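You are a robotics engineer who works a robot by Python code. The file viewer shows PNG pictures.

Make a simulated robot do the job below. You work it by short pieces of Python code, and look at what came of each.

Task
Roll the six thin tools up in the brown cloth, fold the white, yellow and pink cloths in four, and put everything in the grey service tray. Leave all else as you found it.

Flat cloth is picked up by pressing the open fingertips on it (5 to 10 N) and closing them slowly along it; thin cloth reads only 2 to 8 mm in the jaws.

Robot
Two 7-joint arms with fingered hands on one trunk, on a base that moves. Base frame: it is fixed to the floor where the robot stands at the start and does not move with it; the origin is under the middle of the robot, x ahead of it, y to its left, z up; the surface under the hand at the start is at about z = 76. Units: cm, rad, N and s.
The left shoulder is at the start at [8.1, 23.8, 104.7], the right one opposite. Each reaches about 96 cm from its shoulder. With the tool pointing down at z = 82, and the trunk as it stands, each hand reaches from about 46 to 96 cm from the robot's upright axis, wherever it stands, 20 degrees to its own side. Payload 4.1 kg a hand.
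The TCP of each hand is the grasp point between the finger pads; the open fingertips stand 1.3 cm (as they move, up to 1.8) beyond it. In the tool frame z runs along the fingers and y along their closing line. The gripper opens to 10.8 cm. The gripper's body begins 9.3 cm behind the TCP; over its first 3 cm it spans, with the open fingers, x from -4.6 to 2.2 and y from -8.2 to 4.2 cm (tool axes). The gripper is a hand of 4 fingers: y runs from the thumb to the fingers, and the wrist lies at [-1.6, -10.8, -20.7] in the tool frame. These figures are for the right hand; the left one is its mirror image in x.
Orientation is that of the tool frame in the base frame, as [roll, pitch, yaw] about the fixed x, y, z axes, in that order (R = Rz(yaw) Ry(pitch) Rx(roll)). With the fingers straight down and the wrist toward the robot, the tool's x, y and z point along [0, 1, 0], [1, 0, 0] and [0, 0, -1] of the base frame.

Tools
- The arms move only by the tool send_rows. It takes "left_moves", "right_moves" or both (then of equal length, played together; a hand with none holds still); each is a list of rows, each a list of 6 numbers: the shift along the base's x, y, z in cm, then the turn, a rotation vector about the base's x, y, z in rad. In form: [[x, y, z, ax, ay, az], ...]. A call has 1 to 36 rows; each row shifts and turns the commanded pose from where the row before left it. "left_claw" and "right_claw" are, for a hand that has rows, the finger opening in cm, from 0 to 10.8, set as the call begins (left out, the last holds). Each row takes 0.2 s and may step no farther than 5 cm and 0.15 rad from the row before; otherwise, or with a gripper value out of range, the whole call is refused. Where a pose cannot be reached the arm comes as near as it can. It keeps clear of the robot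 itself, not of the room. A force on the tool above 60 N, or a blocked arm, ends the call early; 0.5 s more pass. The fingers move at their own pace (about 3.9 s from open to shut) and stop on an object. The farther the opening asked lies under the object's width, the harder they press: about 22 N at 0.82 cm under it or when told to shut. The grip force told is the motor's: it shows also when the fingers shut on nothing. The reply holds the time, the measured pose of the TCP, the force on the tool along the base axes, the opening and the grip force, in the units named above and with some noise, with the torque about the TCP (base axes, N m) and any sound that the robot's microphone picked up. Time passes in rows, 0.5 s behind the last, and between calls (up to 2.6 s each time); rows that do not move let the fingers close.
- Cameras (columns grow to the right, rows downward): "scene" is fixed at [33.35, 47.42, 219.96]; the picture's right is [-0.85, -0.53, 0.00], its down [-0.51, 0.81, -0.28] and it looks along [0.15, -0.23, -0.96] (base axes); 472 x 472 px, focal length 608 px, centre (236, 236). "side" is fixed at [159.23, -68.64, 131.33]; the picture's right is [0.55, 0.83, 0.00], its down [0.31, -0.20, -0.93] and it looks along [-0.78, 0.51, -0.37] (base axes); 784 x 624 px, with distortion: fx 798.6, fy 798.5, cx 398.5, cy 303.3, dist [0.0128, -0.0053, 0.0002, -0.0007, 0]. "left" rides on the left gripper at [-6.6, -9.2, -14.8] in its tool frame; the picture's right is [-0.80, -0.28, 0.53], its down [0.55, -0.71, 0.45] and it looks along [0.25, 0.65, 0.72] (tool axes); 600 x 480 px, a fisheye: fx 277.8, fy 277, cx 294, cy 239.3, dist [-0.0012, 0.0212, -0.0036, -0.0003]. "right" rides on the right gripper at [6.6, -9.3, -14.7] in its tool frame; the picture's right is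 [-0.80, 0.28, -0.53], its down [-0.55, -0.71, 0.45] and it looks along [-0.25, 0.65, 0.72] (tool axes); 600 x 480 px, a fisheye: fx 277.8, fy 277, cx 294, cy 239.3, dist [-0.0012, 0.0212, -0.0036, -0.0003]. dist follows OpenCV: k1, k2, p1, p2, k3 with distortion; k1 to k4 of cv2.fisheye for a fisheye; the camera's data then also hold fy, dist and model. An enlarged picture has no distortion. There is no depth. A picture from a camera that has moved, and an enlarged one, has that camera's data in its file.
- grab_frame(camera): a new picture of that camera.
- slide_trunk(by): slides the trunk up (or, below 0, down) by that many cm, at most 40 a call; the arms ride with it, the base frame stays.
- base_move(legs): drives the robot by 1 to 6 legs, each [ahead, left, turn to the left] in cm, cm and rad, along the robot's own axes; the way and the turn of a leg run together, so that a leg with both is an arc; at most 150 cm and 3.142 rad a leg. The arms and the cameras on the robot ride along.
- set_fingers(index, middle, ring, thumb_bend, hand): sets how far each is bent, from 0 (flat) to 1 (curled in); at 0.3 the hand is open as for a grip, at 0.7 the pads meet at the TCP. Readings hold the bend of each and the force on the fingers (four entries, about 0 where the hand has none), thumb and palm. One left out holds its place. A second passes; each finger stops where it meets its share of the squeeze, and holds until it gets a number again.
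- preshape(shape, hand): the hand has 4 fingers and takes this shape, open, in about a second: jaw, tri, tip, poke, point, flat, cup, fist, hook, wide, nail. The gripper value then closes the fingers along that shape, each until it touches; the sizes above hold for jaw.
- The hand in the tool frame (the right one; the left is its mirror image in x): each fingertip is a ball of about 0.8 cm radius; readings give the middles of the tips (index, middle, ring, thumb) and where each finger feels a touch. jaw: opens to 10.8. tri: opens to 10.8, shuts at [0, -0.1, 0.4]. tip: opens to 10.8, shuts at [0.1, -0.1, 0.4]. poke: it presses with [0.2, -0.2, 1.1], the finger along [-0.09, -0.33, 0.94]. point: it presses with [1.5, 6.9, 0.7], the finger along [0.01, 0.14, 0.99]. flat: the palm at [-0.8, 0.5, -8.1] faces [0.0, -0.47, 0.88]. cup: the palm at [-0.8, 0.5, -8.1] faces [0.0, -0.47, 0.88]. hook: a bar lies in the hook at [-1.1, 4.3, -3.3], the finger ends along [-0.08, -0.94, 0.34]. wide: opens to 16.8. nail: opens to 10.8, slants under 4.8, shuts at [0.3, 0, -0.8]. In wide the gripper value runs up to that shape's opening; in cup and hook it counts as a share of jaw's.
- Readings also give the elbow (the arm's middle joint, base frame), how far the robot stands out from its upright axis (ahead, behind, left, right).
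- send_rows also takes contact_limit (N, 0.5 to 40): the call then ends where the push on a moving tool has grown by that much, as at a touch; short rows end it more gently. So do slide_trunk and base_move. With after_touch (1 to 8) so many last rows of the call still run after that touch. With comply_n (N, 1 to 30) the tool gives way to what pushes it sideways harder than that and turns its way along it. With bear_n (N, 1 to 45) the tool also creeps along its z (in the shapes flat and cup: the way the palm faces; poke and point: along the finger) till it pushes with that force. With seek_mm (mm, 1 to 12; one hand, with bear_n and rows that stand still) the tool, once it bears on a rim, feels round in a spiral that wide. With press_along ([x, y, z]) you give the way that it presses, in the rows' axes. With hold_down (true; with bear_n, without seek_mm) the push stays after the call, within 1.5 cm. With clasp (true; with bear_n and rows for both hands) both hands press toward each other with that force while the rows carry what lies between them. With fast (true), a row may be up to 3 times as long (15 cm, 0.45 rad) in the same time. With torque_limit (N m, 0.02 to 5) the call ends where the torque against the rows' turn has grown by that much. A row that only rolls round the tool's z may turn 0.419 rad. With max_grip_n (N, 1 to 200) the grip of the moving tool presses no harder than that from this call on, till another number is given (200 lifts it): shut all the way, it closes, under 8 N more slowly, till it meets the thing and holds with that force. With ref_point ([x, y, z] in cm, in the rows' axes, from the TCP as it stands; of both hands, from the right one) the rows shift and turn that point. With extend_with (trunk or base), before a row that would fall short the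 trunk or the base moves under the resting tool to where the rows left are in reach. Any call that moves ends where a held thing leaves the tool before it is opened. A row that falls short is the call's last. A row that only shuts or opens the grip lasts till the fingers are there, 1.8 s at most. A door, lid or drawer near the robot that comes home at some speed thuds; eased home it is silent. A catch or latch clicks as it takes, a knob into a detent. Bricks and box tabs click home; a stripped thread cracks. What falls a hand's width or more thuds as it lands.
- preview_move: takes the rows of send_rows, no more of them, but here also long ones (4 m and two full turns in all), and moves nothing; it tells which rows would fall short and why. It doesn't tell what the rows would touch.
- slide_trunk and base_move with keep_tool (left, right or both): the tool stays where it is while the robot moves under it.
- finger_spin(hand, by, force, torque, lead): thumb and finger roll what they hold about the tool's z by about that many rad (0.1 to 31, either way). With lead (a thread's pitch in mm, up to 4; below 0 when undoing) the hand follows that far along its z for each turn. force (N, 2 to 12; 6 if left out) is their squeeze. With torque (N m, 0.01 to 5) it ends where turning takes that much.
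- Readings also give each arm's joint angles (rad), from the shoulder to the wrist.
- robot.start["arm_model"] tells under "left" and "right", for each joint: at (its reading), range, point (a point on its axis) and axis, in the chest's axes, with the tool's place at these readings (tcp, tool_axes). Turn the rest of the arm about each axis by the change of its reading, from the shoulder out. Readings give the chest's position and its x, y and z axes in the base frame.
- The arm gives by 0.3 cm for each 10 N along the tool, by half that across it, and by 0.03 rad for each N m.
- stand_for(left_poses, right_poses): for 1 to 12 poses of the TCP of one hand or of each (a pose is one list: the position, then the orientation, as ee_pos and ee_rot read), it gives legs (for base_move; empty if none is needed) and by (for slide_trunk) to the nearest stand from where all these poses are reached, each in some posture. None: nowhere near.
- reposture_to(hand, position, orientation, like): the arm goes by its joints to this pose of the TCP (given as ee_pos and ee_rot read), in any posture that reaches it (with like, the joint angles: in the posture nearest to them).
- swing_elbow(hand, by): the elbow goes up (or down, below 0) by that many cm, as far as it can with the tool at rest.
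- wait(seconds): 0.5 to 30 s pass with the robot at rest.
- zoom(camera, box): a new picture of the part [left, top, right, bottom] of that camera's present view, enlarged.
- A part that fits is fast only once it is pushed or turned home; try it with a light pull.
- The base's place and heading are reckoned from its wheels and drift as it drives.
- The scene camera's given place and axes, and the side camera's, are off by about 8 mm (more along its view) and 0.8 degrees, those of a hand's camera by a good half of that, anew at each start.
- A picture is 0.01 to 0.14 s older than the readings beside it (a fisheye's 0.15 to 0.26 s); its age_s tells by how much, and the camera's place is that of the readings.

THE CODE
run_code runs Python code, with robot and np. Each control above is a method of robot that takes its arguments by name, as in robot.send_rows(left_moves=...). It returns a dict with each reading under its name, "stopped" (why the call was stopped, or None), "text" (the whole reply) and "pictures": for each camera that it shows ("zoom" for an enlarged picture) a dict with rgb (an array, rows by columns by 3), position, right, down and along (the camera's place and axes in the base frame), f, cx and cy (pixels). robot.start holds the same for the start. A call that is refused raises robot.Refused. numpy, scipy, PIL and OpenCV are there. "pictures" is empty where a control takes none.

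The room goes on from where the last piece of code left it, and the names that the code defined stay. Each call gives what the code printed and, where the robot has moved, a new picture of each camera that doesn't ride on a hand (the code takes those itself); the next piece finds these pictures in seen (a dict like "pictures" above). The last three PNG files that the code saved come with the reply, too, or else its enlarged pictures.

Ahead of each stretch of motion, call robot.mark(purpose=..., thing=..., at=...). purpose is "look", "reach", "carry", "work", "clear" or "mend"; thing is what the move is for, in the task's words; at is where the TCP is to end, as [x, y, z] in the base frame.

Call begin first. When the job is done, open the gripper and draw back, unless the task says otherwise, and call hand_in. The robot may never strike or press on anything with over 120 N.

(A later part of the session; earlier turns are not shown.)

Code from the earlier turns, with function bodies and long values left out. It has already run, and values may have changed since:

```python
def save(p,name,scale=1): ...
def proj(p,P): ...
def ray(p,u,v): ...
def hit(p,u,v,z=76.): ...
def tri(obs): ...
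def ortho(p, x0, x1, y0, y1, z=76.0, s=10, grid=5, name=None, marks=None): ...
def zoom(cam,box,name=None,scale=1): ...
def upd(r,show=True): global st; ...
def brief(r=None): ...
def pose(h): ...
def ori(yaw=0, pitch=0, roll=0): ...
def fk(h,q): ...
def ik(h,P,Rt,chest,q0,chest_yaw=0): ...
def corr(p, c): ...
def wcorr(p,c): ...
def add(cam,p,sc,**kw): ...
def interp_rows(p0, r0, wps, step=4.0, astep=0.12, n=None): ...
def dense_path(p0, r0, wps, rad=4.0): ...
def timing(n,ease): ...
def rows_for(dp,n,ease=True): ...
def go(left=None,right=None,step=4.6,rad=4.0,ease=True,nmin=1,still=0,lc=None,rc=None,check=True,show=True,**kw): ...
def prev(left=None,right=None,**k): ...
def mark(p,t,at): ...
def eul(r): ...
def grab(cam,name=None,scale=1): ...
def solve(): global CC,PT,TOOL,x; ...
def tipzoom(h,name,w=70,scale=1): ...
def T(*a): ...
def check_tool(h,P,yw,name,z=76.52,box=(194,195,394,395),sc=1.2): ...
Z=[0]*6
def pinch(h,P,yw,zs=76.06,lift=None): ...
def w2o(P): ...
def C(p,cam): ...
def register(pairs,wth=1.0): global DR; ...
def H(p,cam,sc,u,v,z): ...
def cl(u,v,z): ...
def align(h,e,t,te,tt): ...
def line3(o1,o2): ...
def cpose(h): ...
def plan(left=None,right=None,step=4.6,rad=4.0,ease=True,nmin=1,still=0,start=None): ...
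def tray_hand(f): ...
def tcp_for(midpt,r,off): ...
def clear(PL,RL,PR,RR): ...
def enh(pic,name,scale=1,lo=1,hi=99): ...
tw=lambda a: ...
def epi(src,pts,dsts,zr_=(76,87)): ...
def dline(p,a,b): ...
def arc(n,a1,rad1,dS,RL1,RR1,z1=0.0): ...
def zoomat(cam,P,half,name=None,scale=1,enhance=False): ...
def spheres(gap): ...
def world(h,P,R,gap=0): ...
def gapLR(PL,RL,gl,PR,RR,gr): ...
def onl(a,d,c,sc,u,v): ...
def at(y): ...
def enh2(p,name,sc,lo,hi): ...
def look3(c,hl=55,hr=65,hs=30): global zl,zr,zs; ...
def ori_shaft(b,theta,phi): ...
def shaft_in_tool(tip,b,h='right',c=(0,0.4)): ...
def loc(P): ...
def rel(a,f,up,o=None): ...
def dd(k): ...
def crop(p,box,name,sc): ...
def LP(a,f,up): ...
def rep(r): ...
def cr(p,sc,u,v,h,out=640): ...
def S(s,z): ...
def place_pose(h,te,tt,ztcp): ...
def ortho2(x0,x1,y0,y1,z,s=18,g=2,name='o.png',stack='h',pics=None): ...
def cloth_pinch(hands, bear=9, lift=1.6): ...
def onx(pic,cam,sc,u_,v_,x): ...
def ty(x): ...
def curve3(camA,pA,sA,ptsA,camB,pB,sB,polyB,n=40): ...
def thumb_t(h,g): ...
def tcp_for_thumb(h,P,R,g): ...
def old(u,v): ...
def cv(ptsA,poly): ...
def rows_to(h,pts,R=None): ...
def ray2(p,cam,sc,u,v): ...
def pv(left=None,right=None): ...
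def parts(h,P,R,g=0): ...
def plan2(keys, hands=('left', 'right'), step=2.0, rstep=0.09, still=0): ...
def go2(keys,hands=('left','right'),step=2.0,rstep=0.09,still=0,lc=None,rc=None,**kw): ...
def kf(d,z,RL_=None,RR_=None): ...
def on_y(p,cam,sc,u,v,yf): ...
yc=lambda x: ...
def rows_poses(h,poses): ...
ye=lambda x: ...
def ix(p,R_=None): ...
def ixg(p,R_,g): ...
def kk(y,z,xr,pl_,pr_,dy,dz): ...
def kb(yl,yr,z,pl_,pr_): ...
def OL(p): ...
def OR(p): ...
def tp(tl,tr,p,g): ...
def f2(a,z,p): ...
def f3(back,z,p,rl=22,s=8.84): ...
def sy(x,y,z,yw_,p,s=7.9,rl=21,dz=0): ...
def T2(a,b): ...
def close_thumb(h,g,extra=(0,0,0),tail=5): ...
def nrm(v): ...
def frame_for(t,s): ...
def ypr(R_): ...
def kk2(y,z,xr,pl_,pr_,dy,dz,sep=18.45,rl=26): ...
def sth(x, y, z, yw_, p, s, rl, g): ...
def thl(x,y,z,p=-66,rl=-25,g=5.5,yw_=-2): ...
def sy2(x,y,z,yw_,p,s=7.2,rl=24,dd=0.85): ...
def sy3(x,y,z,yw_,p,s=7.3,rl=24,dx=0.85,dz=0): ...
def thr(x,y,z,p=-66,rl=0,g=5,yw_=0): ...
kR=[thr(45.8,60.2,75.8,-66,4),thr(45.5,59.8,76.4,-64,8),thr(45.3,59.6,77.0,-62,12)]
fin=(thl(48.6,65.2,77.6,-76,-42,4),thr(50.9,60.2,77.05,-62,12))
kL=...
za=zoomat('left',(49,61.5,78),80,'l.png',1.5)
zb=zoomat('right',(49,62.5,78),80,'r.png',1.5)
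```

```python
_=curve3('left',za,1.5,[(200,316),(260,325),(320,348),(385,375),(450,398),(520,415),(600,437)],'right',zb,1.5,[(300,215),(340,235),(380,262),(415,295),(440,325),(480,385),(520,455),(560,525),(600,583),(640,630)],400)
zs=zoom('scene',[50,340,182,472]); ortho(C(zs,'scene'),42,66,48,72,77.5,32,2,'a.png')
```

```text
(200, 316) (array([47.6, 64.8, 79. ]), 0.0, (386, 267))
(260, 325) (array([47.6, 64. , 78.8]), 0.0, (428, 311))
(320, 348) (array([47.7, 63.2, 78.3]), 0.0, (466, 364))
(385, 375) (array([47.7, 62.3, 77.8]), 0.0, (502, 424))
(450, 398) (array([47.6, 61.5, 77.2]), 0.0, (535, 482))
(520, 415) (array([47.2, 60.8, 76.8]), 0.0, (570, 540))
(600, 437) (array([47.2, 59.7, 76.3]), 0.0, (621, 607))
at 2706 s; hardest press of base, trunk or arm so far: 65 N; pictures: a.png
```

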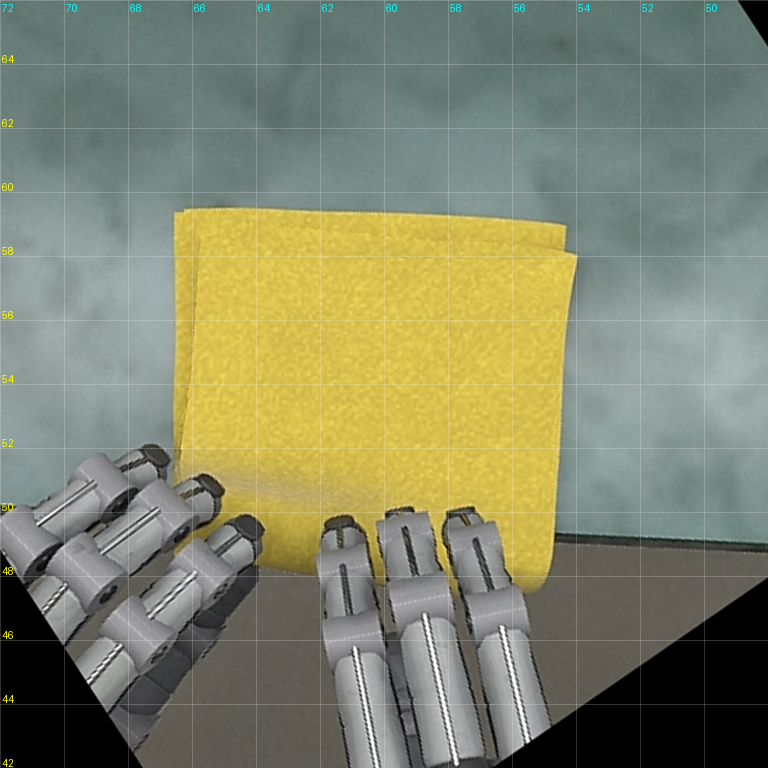

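```python
PL,RL=cpose('left')
kR=[thr(45.8,60.3,75.3,-72,8),thr(47.4,60.6,75.1,-73,8),thr(48.55,60.7,75.2,-72,7),thr(48.6,60.7,76.4,-62,6)]
print([gapLR(PL,RL,4,*k,5) for k in kR],gapLR(PL,RL,4,*thr(48.6,60.7,76.6,-62,6,0),0))
mark('reach','yellow cloth',kR[-1][0])
r=go2([(k,) for k in kR],hands=('right',),step=0.7,still=1)
za=zoomat('left',(48.5,61,77.5),70,'l.png',1.5)
```

```text
[(1.9, 15, 15), (1.1, 15, 15), (0.6, 15, 15), (1.9, 15, 15)] (1.2, 15, 15)
t=2708.7 stopped=None
 L p=[48.18, 64.76, 80.92] r=[1.701, 0.117, 0.807] F=[5.1, 4.1, 0.2] gap=3.84 g=0.1 elb=[28.5, 106.5, 92.9]
 R p=[49.87, 60.98, 79.54] r=[2.061, -0.049, 1.667] F=[0.4, -0.5, -4.4] gap=4.98 g=0.1 elb=[19.4, 24.9, 84.0]
at 2709 s; hardest press of base, trunk or arm so far: 65 N; pictures: scene, side, l.png
```

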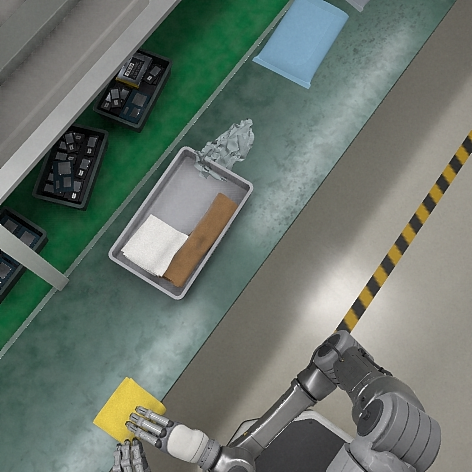

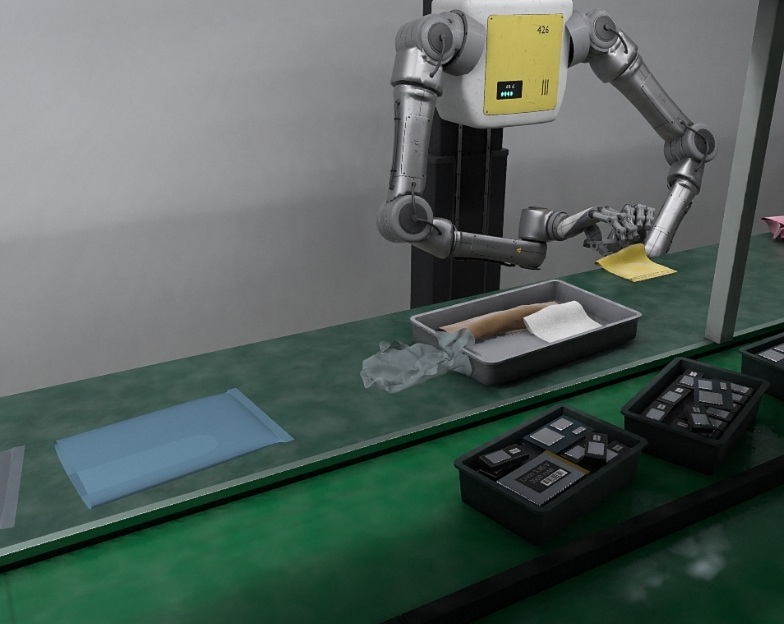

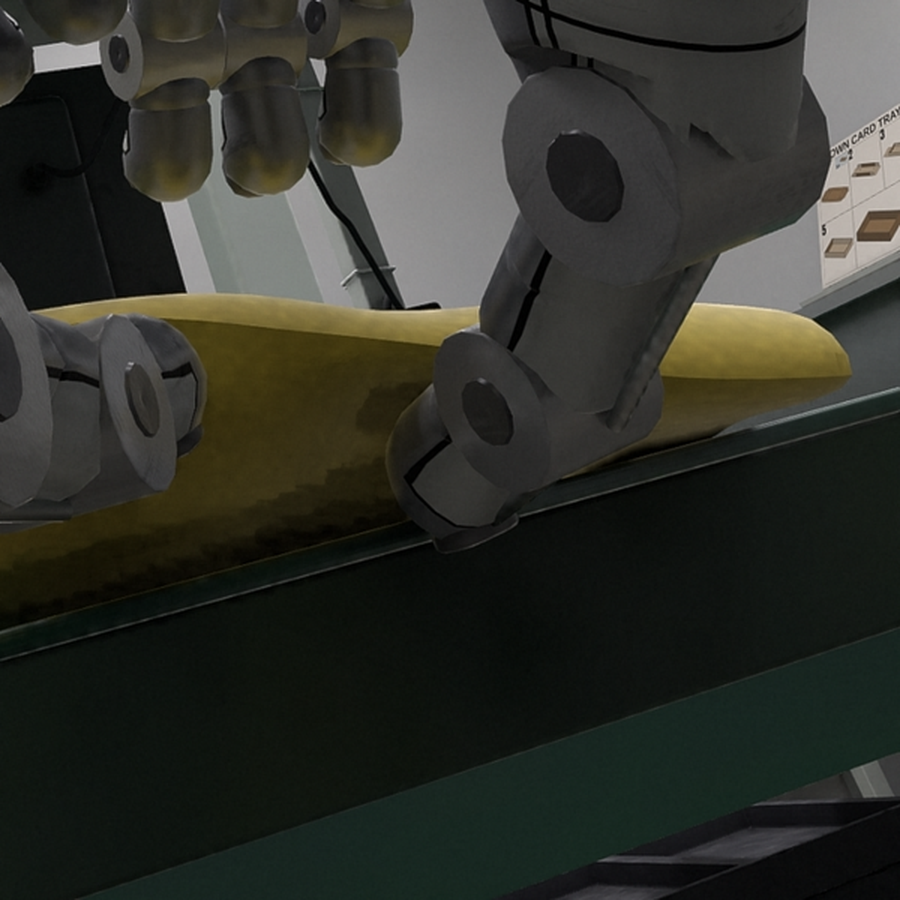

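```python
P,R_=cpose('right'); th=P+R_.apply(thumb_t('right',5)); P1=tcp_for_thumb('right',th,R_,0)+[0.1,0,0.25]; n=9
rowsR=[list((P1-P)/n)+[0,0,0]]*n+[Z]*5
rowsL=[[0,0.08,0,0,0,0]]*n+[[-0.15,0.3,-0.1,0,0,0],[-0.3,0.6,-0.1,0,0,0],[-0.4,0.9,0,0,0,0],[-0.4,1.0,0,0,0,0],[-0.3,0.7,0,0,0,0]]
r=upd(robot.send_rows(right_moves=rowsR,left_moves=rowsL,right_claw=0),True); print(r['right_fingertips'])
za=zoomat('left',(48.5,61,77.5),70,'l.png',1.5); zs_=zoomat('side',(51,60,77.5),32,'s.png',1.1)
```

```text
t=2711.9 stopped=None
 L p=[46.6, 69.03, 80.74] r=[1.701, 0.117, 0.807] F=[5.2, 2.8, 0.7] gap=3.84 g=0.2 elb=[27.1, 109.2, 94.6]
 R p=[48.97, 60.64, 77.68] r=[2.057, -0.047, 1.669] F=[1.9, -1.2, -1.2] gap=0.0 g=22.3 elb=[18.7, 24.8, 83.8]
[[0.97, 0.24, 0.4], [-1.13, 0.38, 0.5], [-2.71, 0.29, 0.11], [-0.02, -1.32, 0.4]]
at 2712 s; hardest press of base, trunk or arm so far: 65 N; pictures: scene, side, l.png, s.png
```

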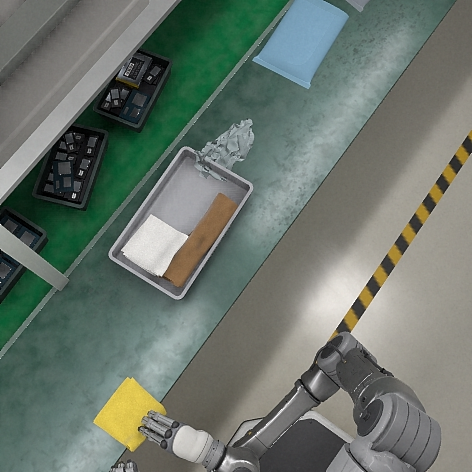

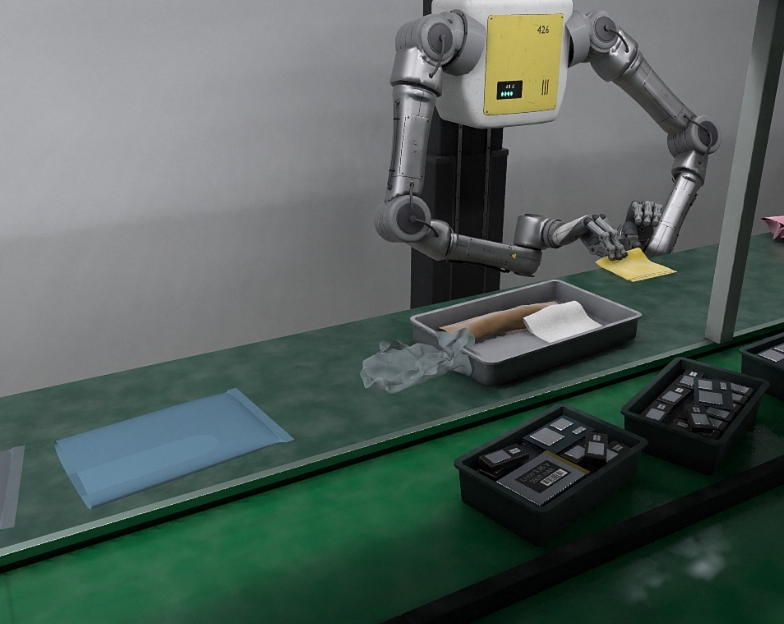

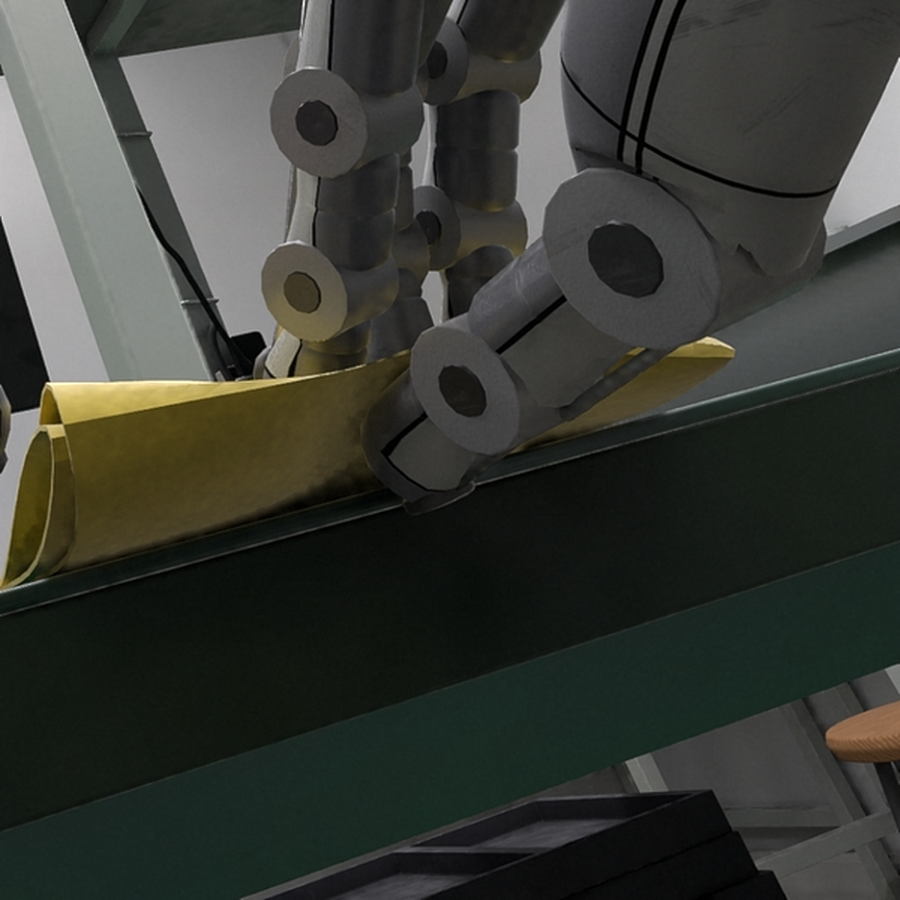

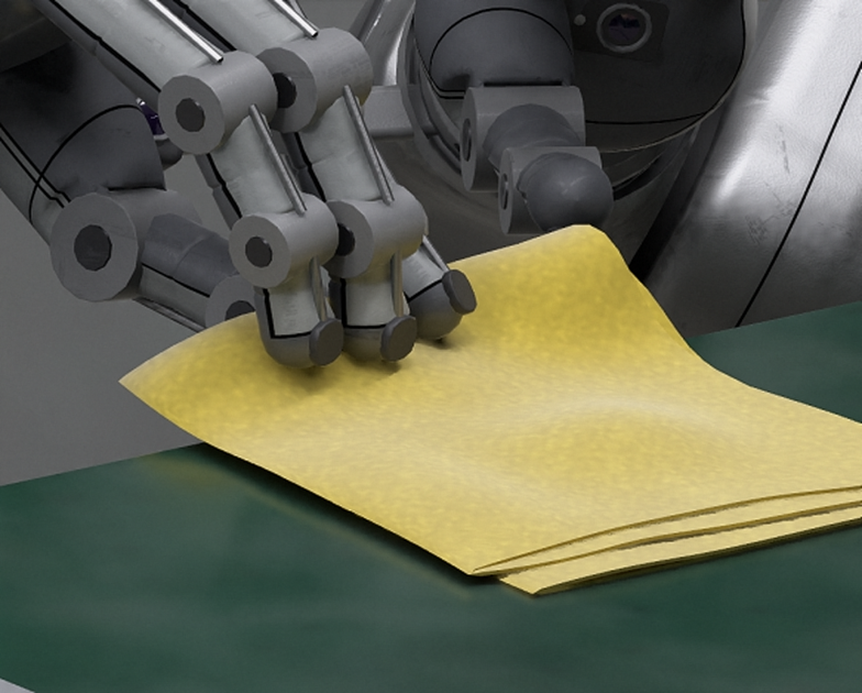

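```python
Rq=ori(1.5,-45,6); yc=12.6
kR=[([52.5,59,85],ori(0,-54,6)),([60,48,92.5],Rq),([73,25,93.5],Rq),([81.5,yc+0.5,92],Rq)]
kL=[([48,76,85],ori(-2,-55,-33)),([53,86,90],ori(15,-20,-15)),([52,94,91],ori(38,-8,-4)),([50,98,90],ori(48,-5,0))]
a=plan2(list(zip(kL,kR)),('left','right'),2.3,0.11,0); print(len(a['left_moves']))
kR2=[([82.8,yc,88.4],Rq),([80.6,yc,85.6],Rq),([77.8,yc,84.0],Rq)]
print(pv(kL+[kL[-1]]*3,kR+kR2))
mark('carry','yellow cloth',[68.8,yc,80.5])
r=go2(list(zip(kL,kR))+[(kL[-1],k) for k in kR2[:1]],step=2.3,rstep=0.11,lc=7)
r=go2([(k,) for k in kR2[1:]],hands=('right',),step=1.2,still=1)
zs_=zoomat('side',(79,13,81),70,'s.png',1); pR=zoom('right',[140,200,400,460],'r.png',1.5)
zp2=zoomat('left',(61,109,78),90,'p.png',1.6)
```

```text
35
left hand would fall short: row 3, 4, 5, 6, 7 (row 3: joint 3, 4 at its end (1 is at the shoulder); short by 6.7 cm and 0.454 rad; another posture of the arm reaches the last pose; with extend_with the robot looks for a place from which the rows are in reach)
left fingertips at the last pose, as now bent (base frame): [[52.5, 99.5, 89.8], [51.1, 100.6, 89.7], [49.8, 101.9, 90.2], [48.0, 96.0, 89.4]]
right fingertips at the last pose, as now bent (base frame): [[78.1, 13.7, 83.9], [78.5, 11.6, 83.8], [78.3, 9.9, 83.9], [77.1, 12.6, 82.8]]
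t=2717.3 stopped=None
 L p=[52.95, 88.15, 90.2] r=[2.833, 0.225, 1.833] F=[0.9, 1.6, -0.2] gap=7.27 g=0.1 elb=[35.5, 114.3, 128.0]
 R p=[63.71, 41.55, 93.01] r=[2.355, -0.074, 1.664] F=[0.2, -0.3, -2.2] gap=0.0 g=22.2 elb=[23.5, 9.5, 95.2]
t=2718.0 stopped=None
 L p=[52.95, 88.15, 90.2] r=[2.833, 0.225, 1.833] F=[0.8, 1.5, -0.2] gap=7.27 g=0.1 elb=[35.5, 114.3, 128.0]
 R p=[63.83, 41.6, 92.42] r=[2.355, -0.075, 1.665] F=[0.2, -0.4, -1.6] gap=0.0 g=21.4 elb=[23.3, 9.7, 94.9]
t=2725.7 stopped=None
 L p=[52.95, 88.1, 90.22] r=[2.833, 0.225, 1.832] F=[0.6, 1.6, 0.4] gap=7.27 g=0.0 elb=[35.5, 114.3, 128.0]
 R p=[78.09, 12.5, 84.11] r=[2.357, -0.077, 1.675] F=[1.5, -0.9, -1.9] gap=0.0 g=22.4 elb=[22.7, 12.2, 92.2]
t=2726.6 stopped=None
 L p=[52.95, 88.1, 90.22] r=[2.833, 0.225, 1.832] F=[0.7, 1.5, 0.4] gap=7.27 g=0.0 elb=[35.5, 114.3, 128.0]
 R p=[77.78, 12.49, 83.97] r=[2.357, -0.077, 1.675] F=[2.1, -0.8, -2.0] gap=0.0 g=21.8 elb=[22.4, 12.2, 92.1]
at 2727 s; hardest press of base, trunk or arm so far: 65 N; pictures: scene, side, s.png, r.png, p.png
```

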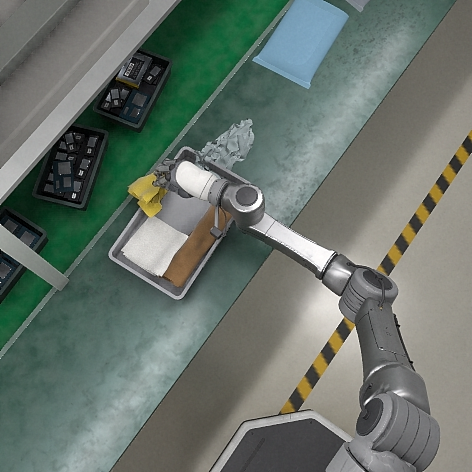

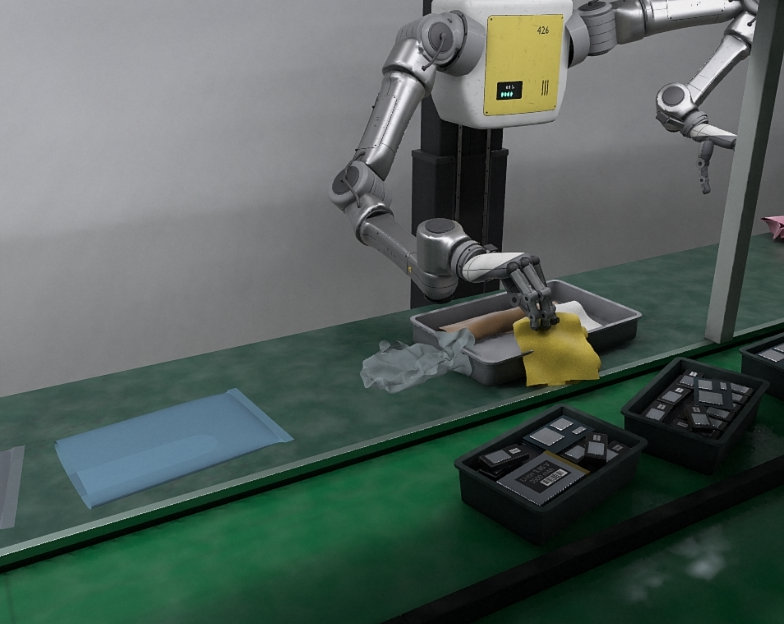

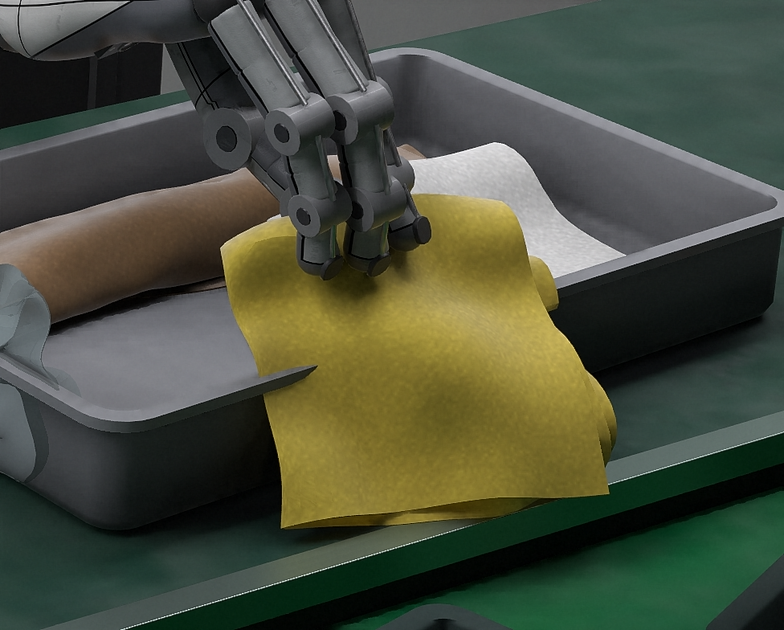

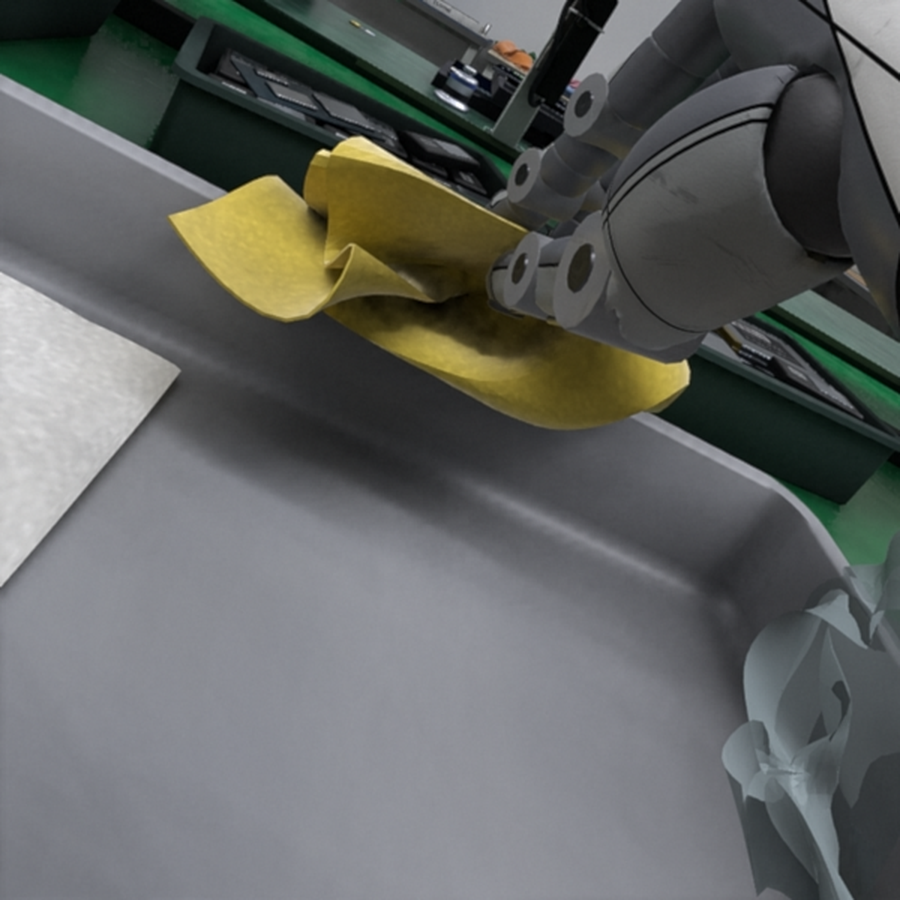

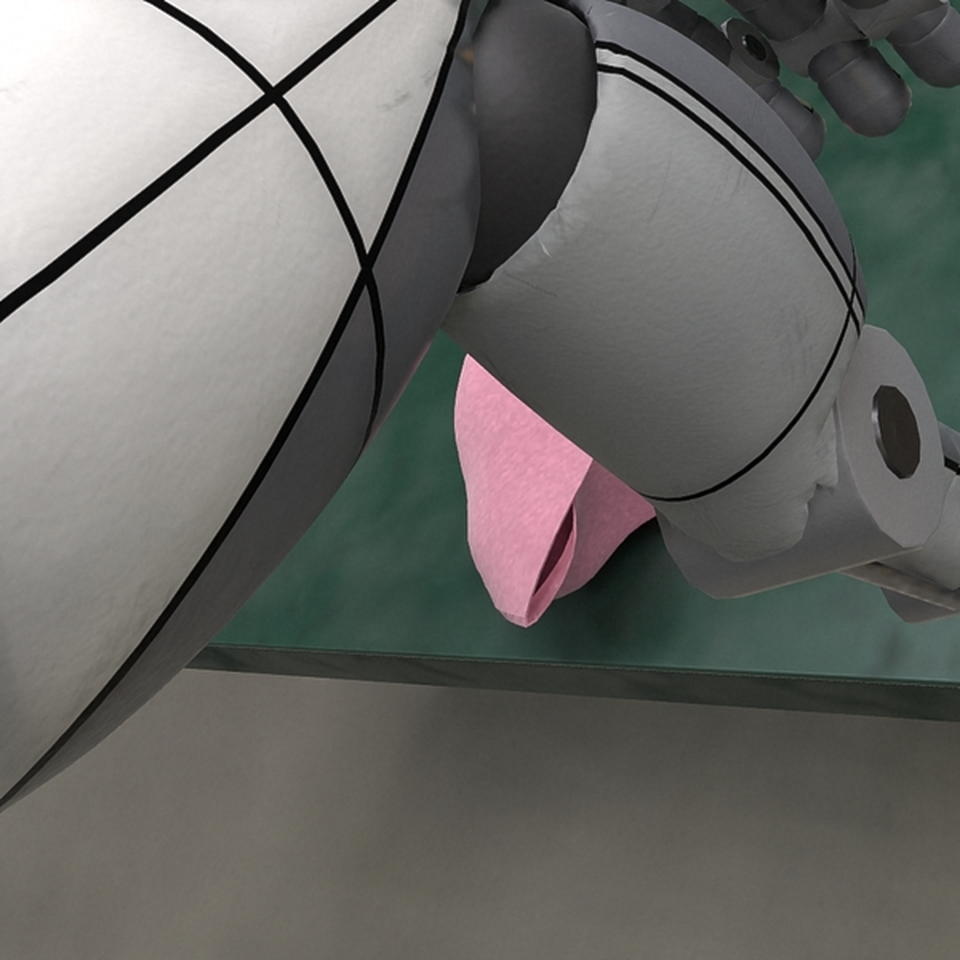

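```python
zs_=zoomat('side',(79.5,10,80.5),35,'s.png',1.1)
zs=zoom('scene',[115,150,195,230]); ortho(C(zs,'scene'),70,90,2,24,80.6,40,2,'t.png')
zb=zoom('right',[180,230,360,340],'r.png',1.6)
```

```text
at 2727 s; hardest press of base, trunk or arm so far: 65 N; pictures: s.png, t.png, r.png
```

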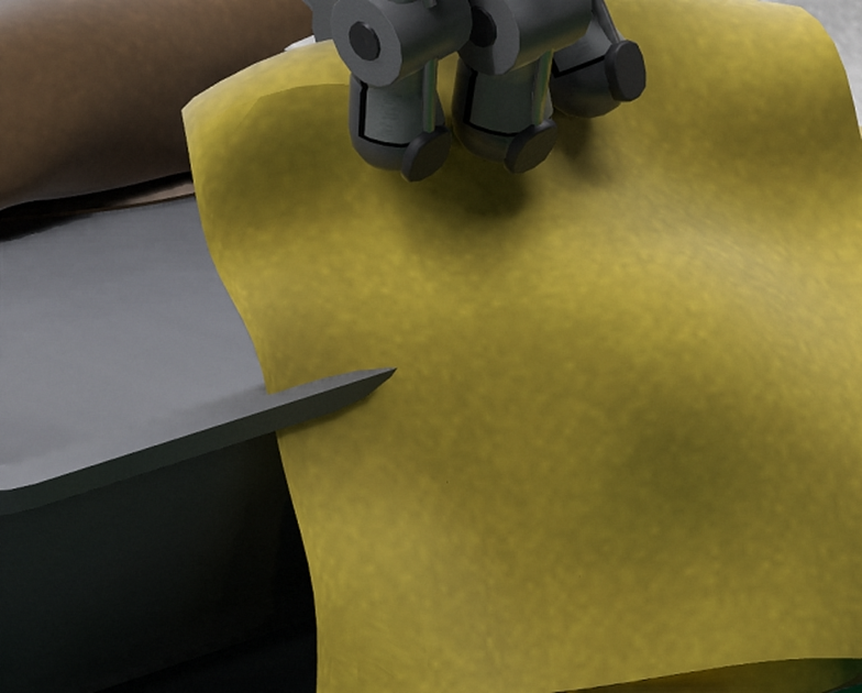

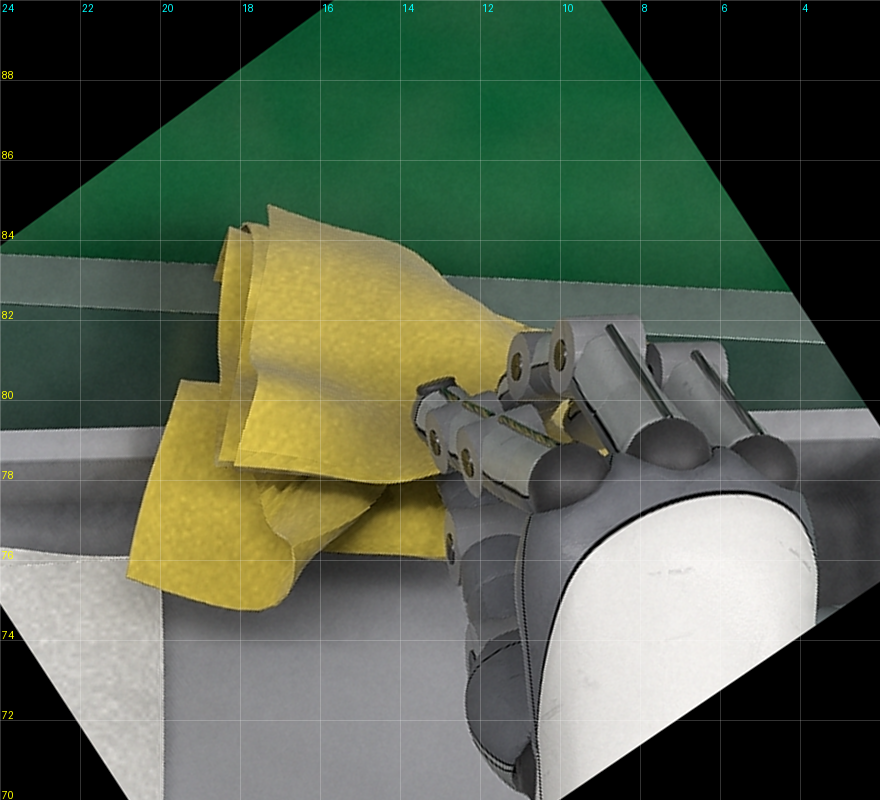

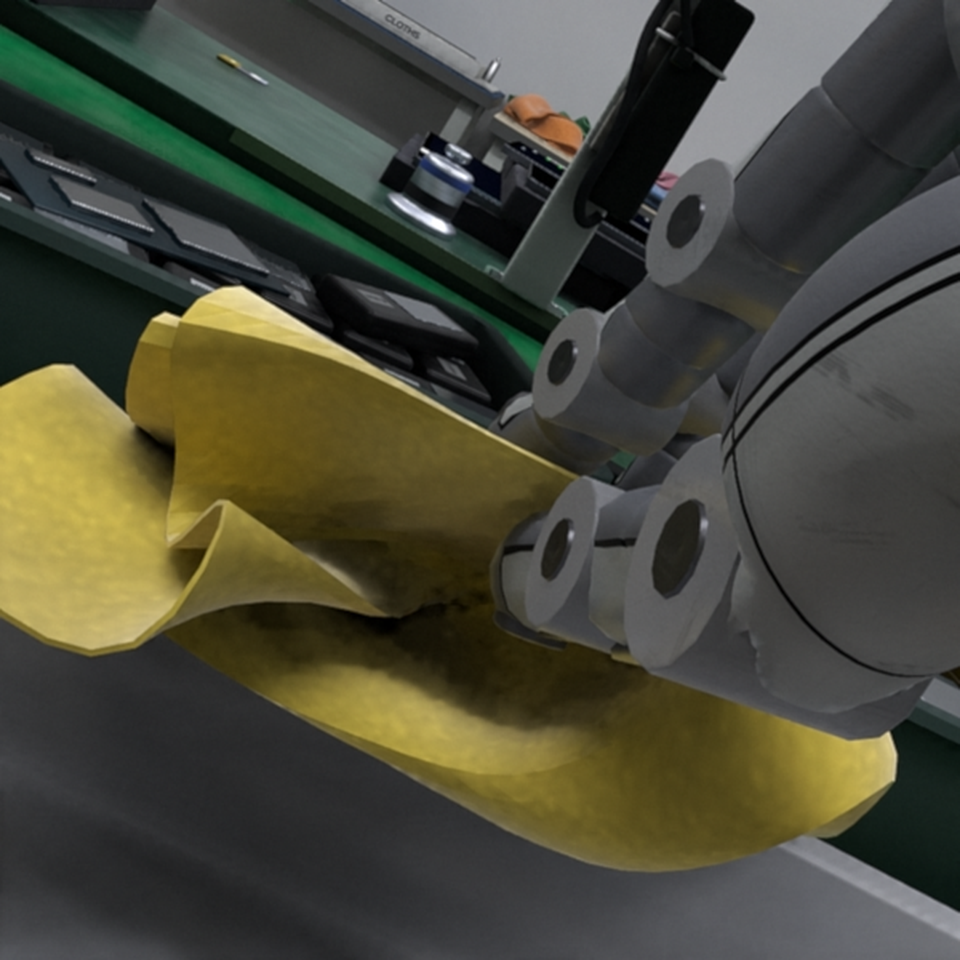

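```python
mark('mend','yellow cloth',[82.5,yc,92.5])
kR=[([80.5,yc,85.6],Rq),([82,yc,88.5],Rq),([82.6,yc,92.5],Rq)]
r=go2([(k,) for k in kR],hands=('right',),step=0.9,still=3)
zs_=zoomat('side',(82,13,85),75,'s.png',1); pR=zoom('right',[140,200,400,460],'r.png',1.5)
zs=zoom('scene',[90,130,270,310]); ortho(C(zs,'scene'),54,90,-4,38,77,20,2,'t.png')
```

```text
t=2731.3 stopped=None
 L p=[52.94, 88.09, 90.23] r=[2.833, 0.225, 1.832] F=[0.5, 1.5, 0.4] gap=7.27 g=0.1 elb=[35.5, 114.3, 128.0]
 R p=[82.68, 12.63, 92.56] r=[2.358, -0.077, 1.666] F=[0.0, -1.9, -4.5] gap=0.0 g=21.8 elb=[26.9, 8.0, 99.4]
at 2732 s; hardest press of base, trunk or arm so far: 65 N; pictures: scene, side, s.png, r.png, t.png
```

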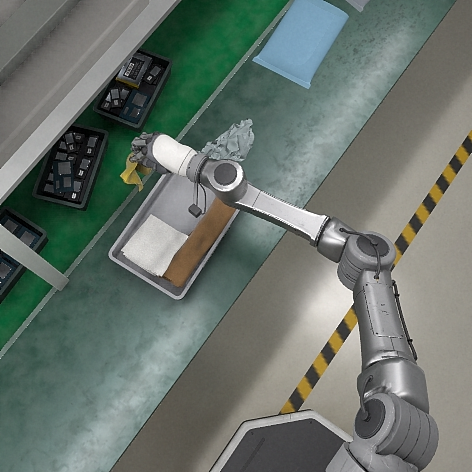

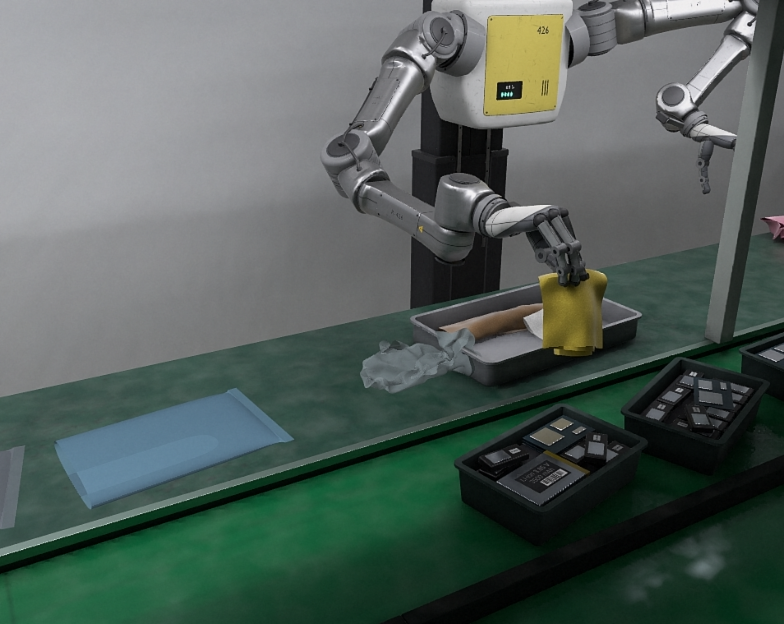

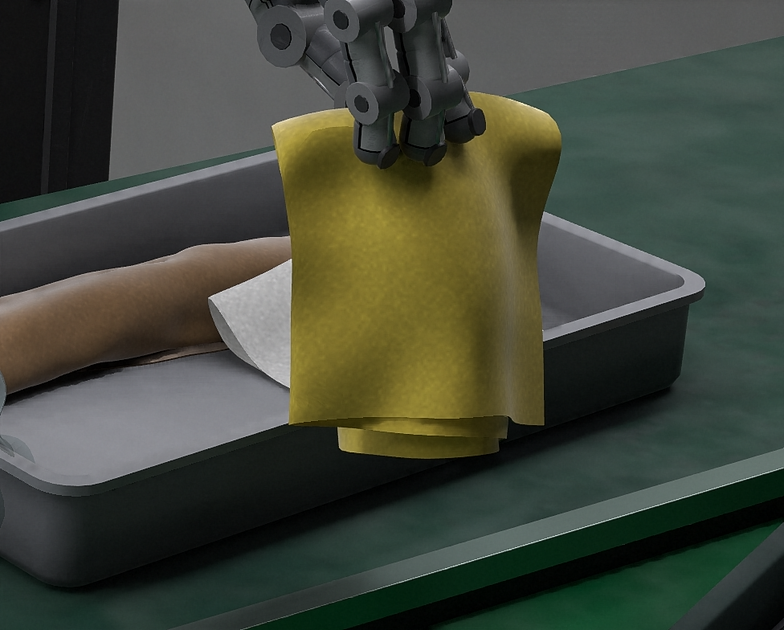

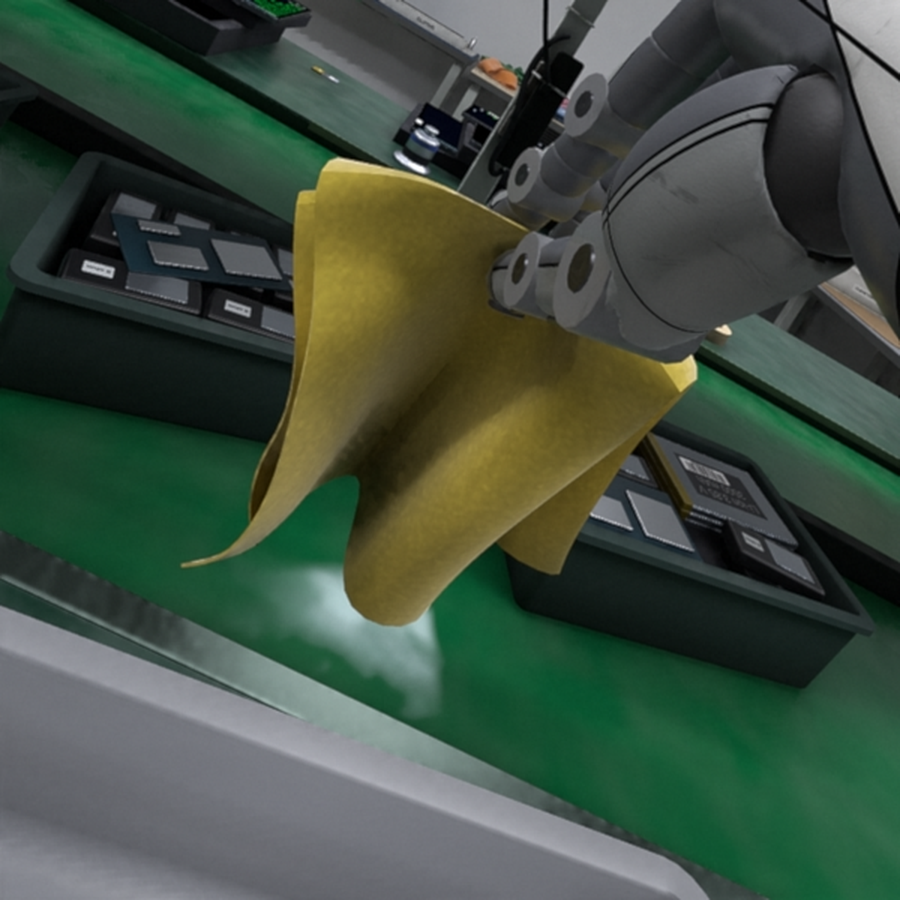

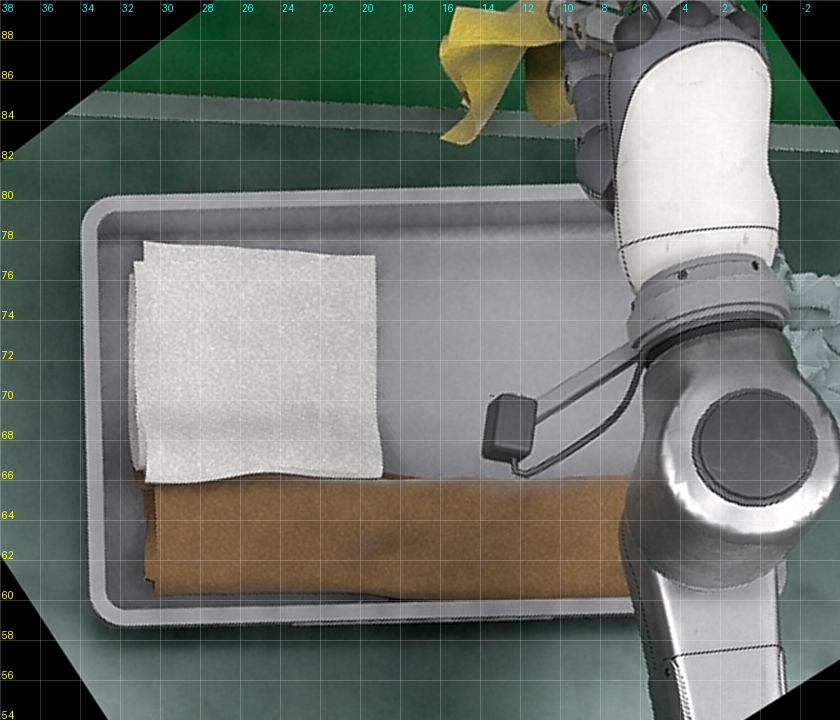

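```python
mark('carry','yellow cloth',[68.8,yc,80.5])
kR=[([83.2,yc,90.5],Rq),([83,yc,88.0],Rq),([80.3,yc,85.5],Rq),([77.5,yc,84.0],Rq)]
r=go2([(k,) for k in kR],hands=('right',),step=1.0,still=1)
zs_=zoomat('side',(79,13,81),70,'s.png',1); pR=zoom('right',[140,200,400,460],'r.png',1.5)
```

```text
t=2735.2 stopped=None
 L p=[52.95, 88.09, 90.22] r=[2.833, 0.225, 1.832] F=[0.5, 1.3, 0.6] gap=7.27 g=0.0 elb=[35.5, 114.3, 128.0]
 R p=[77.47, 12.62, 84.02] r=[2.346, -0.074, 1.677] F=[1.5, -0.6, -3.0] gap=0.0 g=21.7 elb=[22.1, 12.6, 91.6]
at 2735 s; hardest press of base, trunk or arm so far: 65 N; pictures: scene, side, s.png, r.png
```

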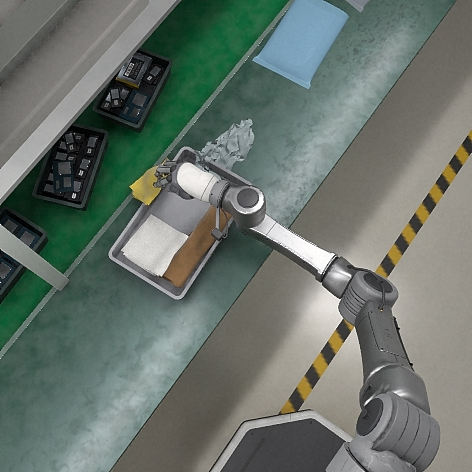

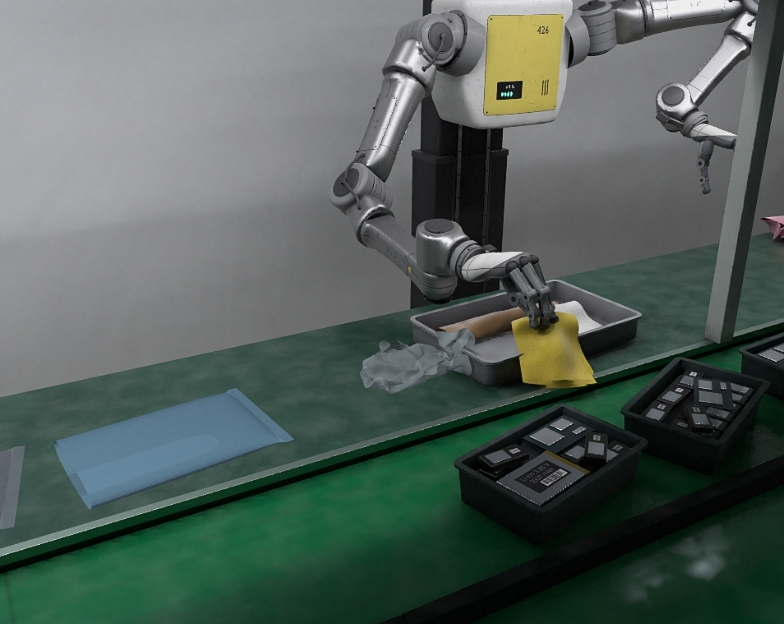

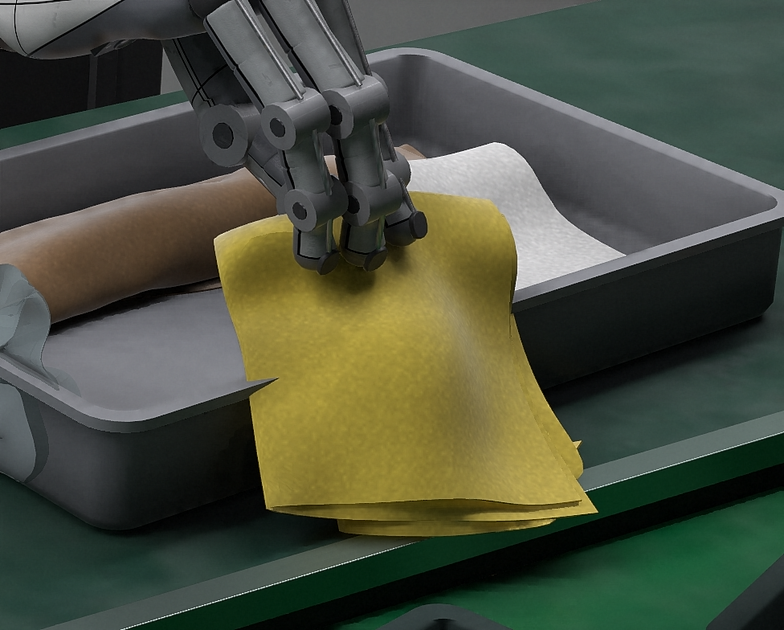

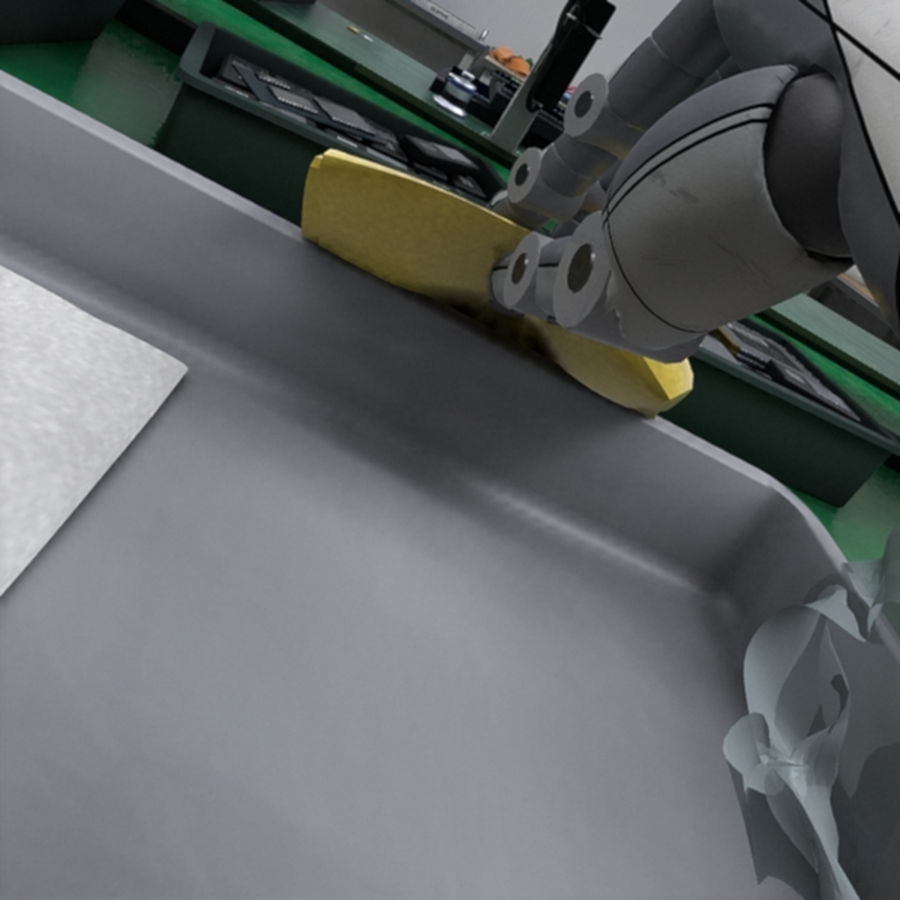

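```python
kR=[([74.3,yc,82.9],ori(1.5,-45,6)),([71.3,yc,80.6],ori(1.5,-42,6)),([68.8,yc,80.5],ori(1.5,-40,6))]
r=go2([(k,) for k in kR],hands=('right',),step=0.7,still=2)
z1=zoom('right',[170,220,380,390],'r.png',1.6)
z2=zoom('side',[460,290,590,370],'s.png',1.2)
zs=zoom('scene',[130,150,230,250]); ortho(C(zs,'scene'),62,82,2,24,77,40,2,'t.png')
```

```text
t=2739.4 stopped=None
 L p=[52.95, 88.08, 90.22] r=[2.833, 0.225, 1.832] F=[0.4, 1.3, 0.7] gap=7.27 g=0.2 elb=[35.5, 114.3, 128.0]
 R p=[68.77, 12.61, 80.52] r=[2.443, -0.078, 1.662] F=[1.1, -1.3, -3.5] gap=0.0 g=21.5 elb=[14.0, 8.99, 92.6]
at 2739 s; hardest press of base, trunk or arm so far: 65 N; pictures: scene, side, r.png, s.png, t.png
```

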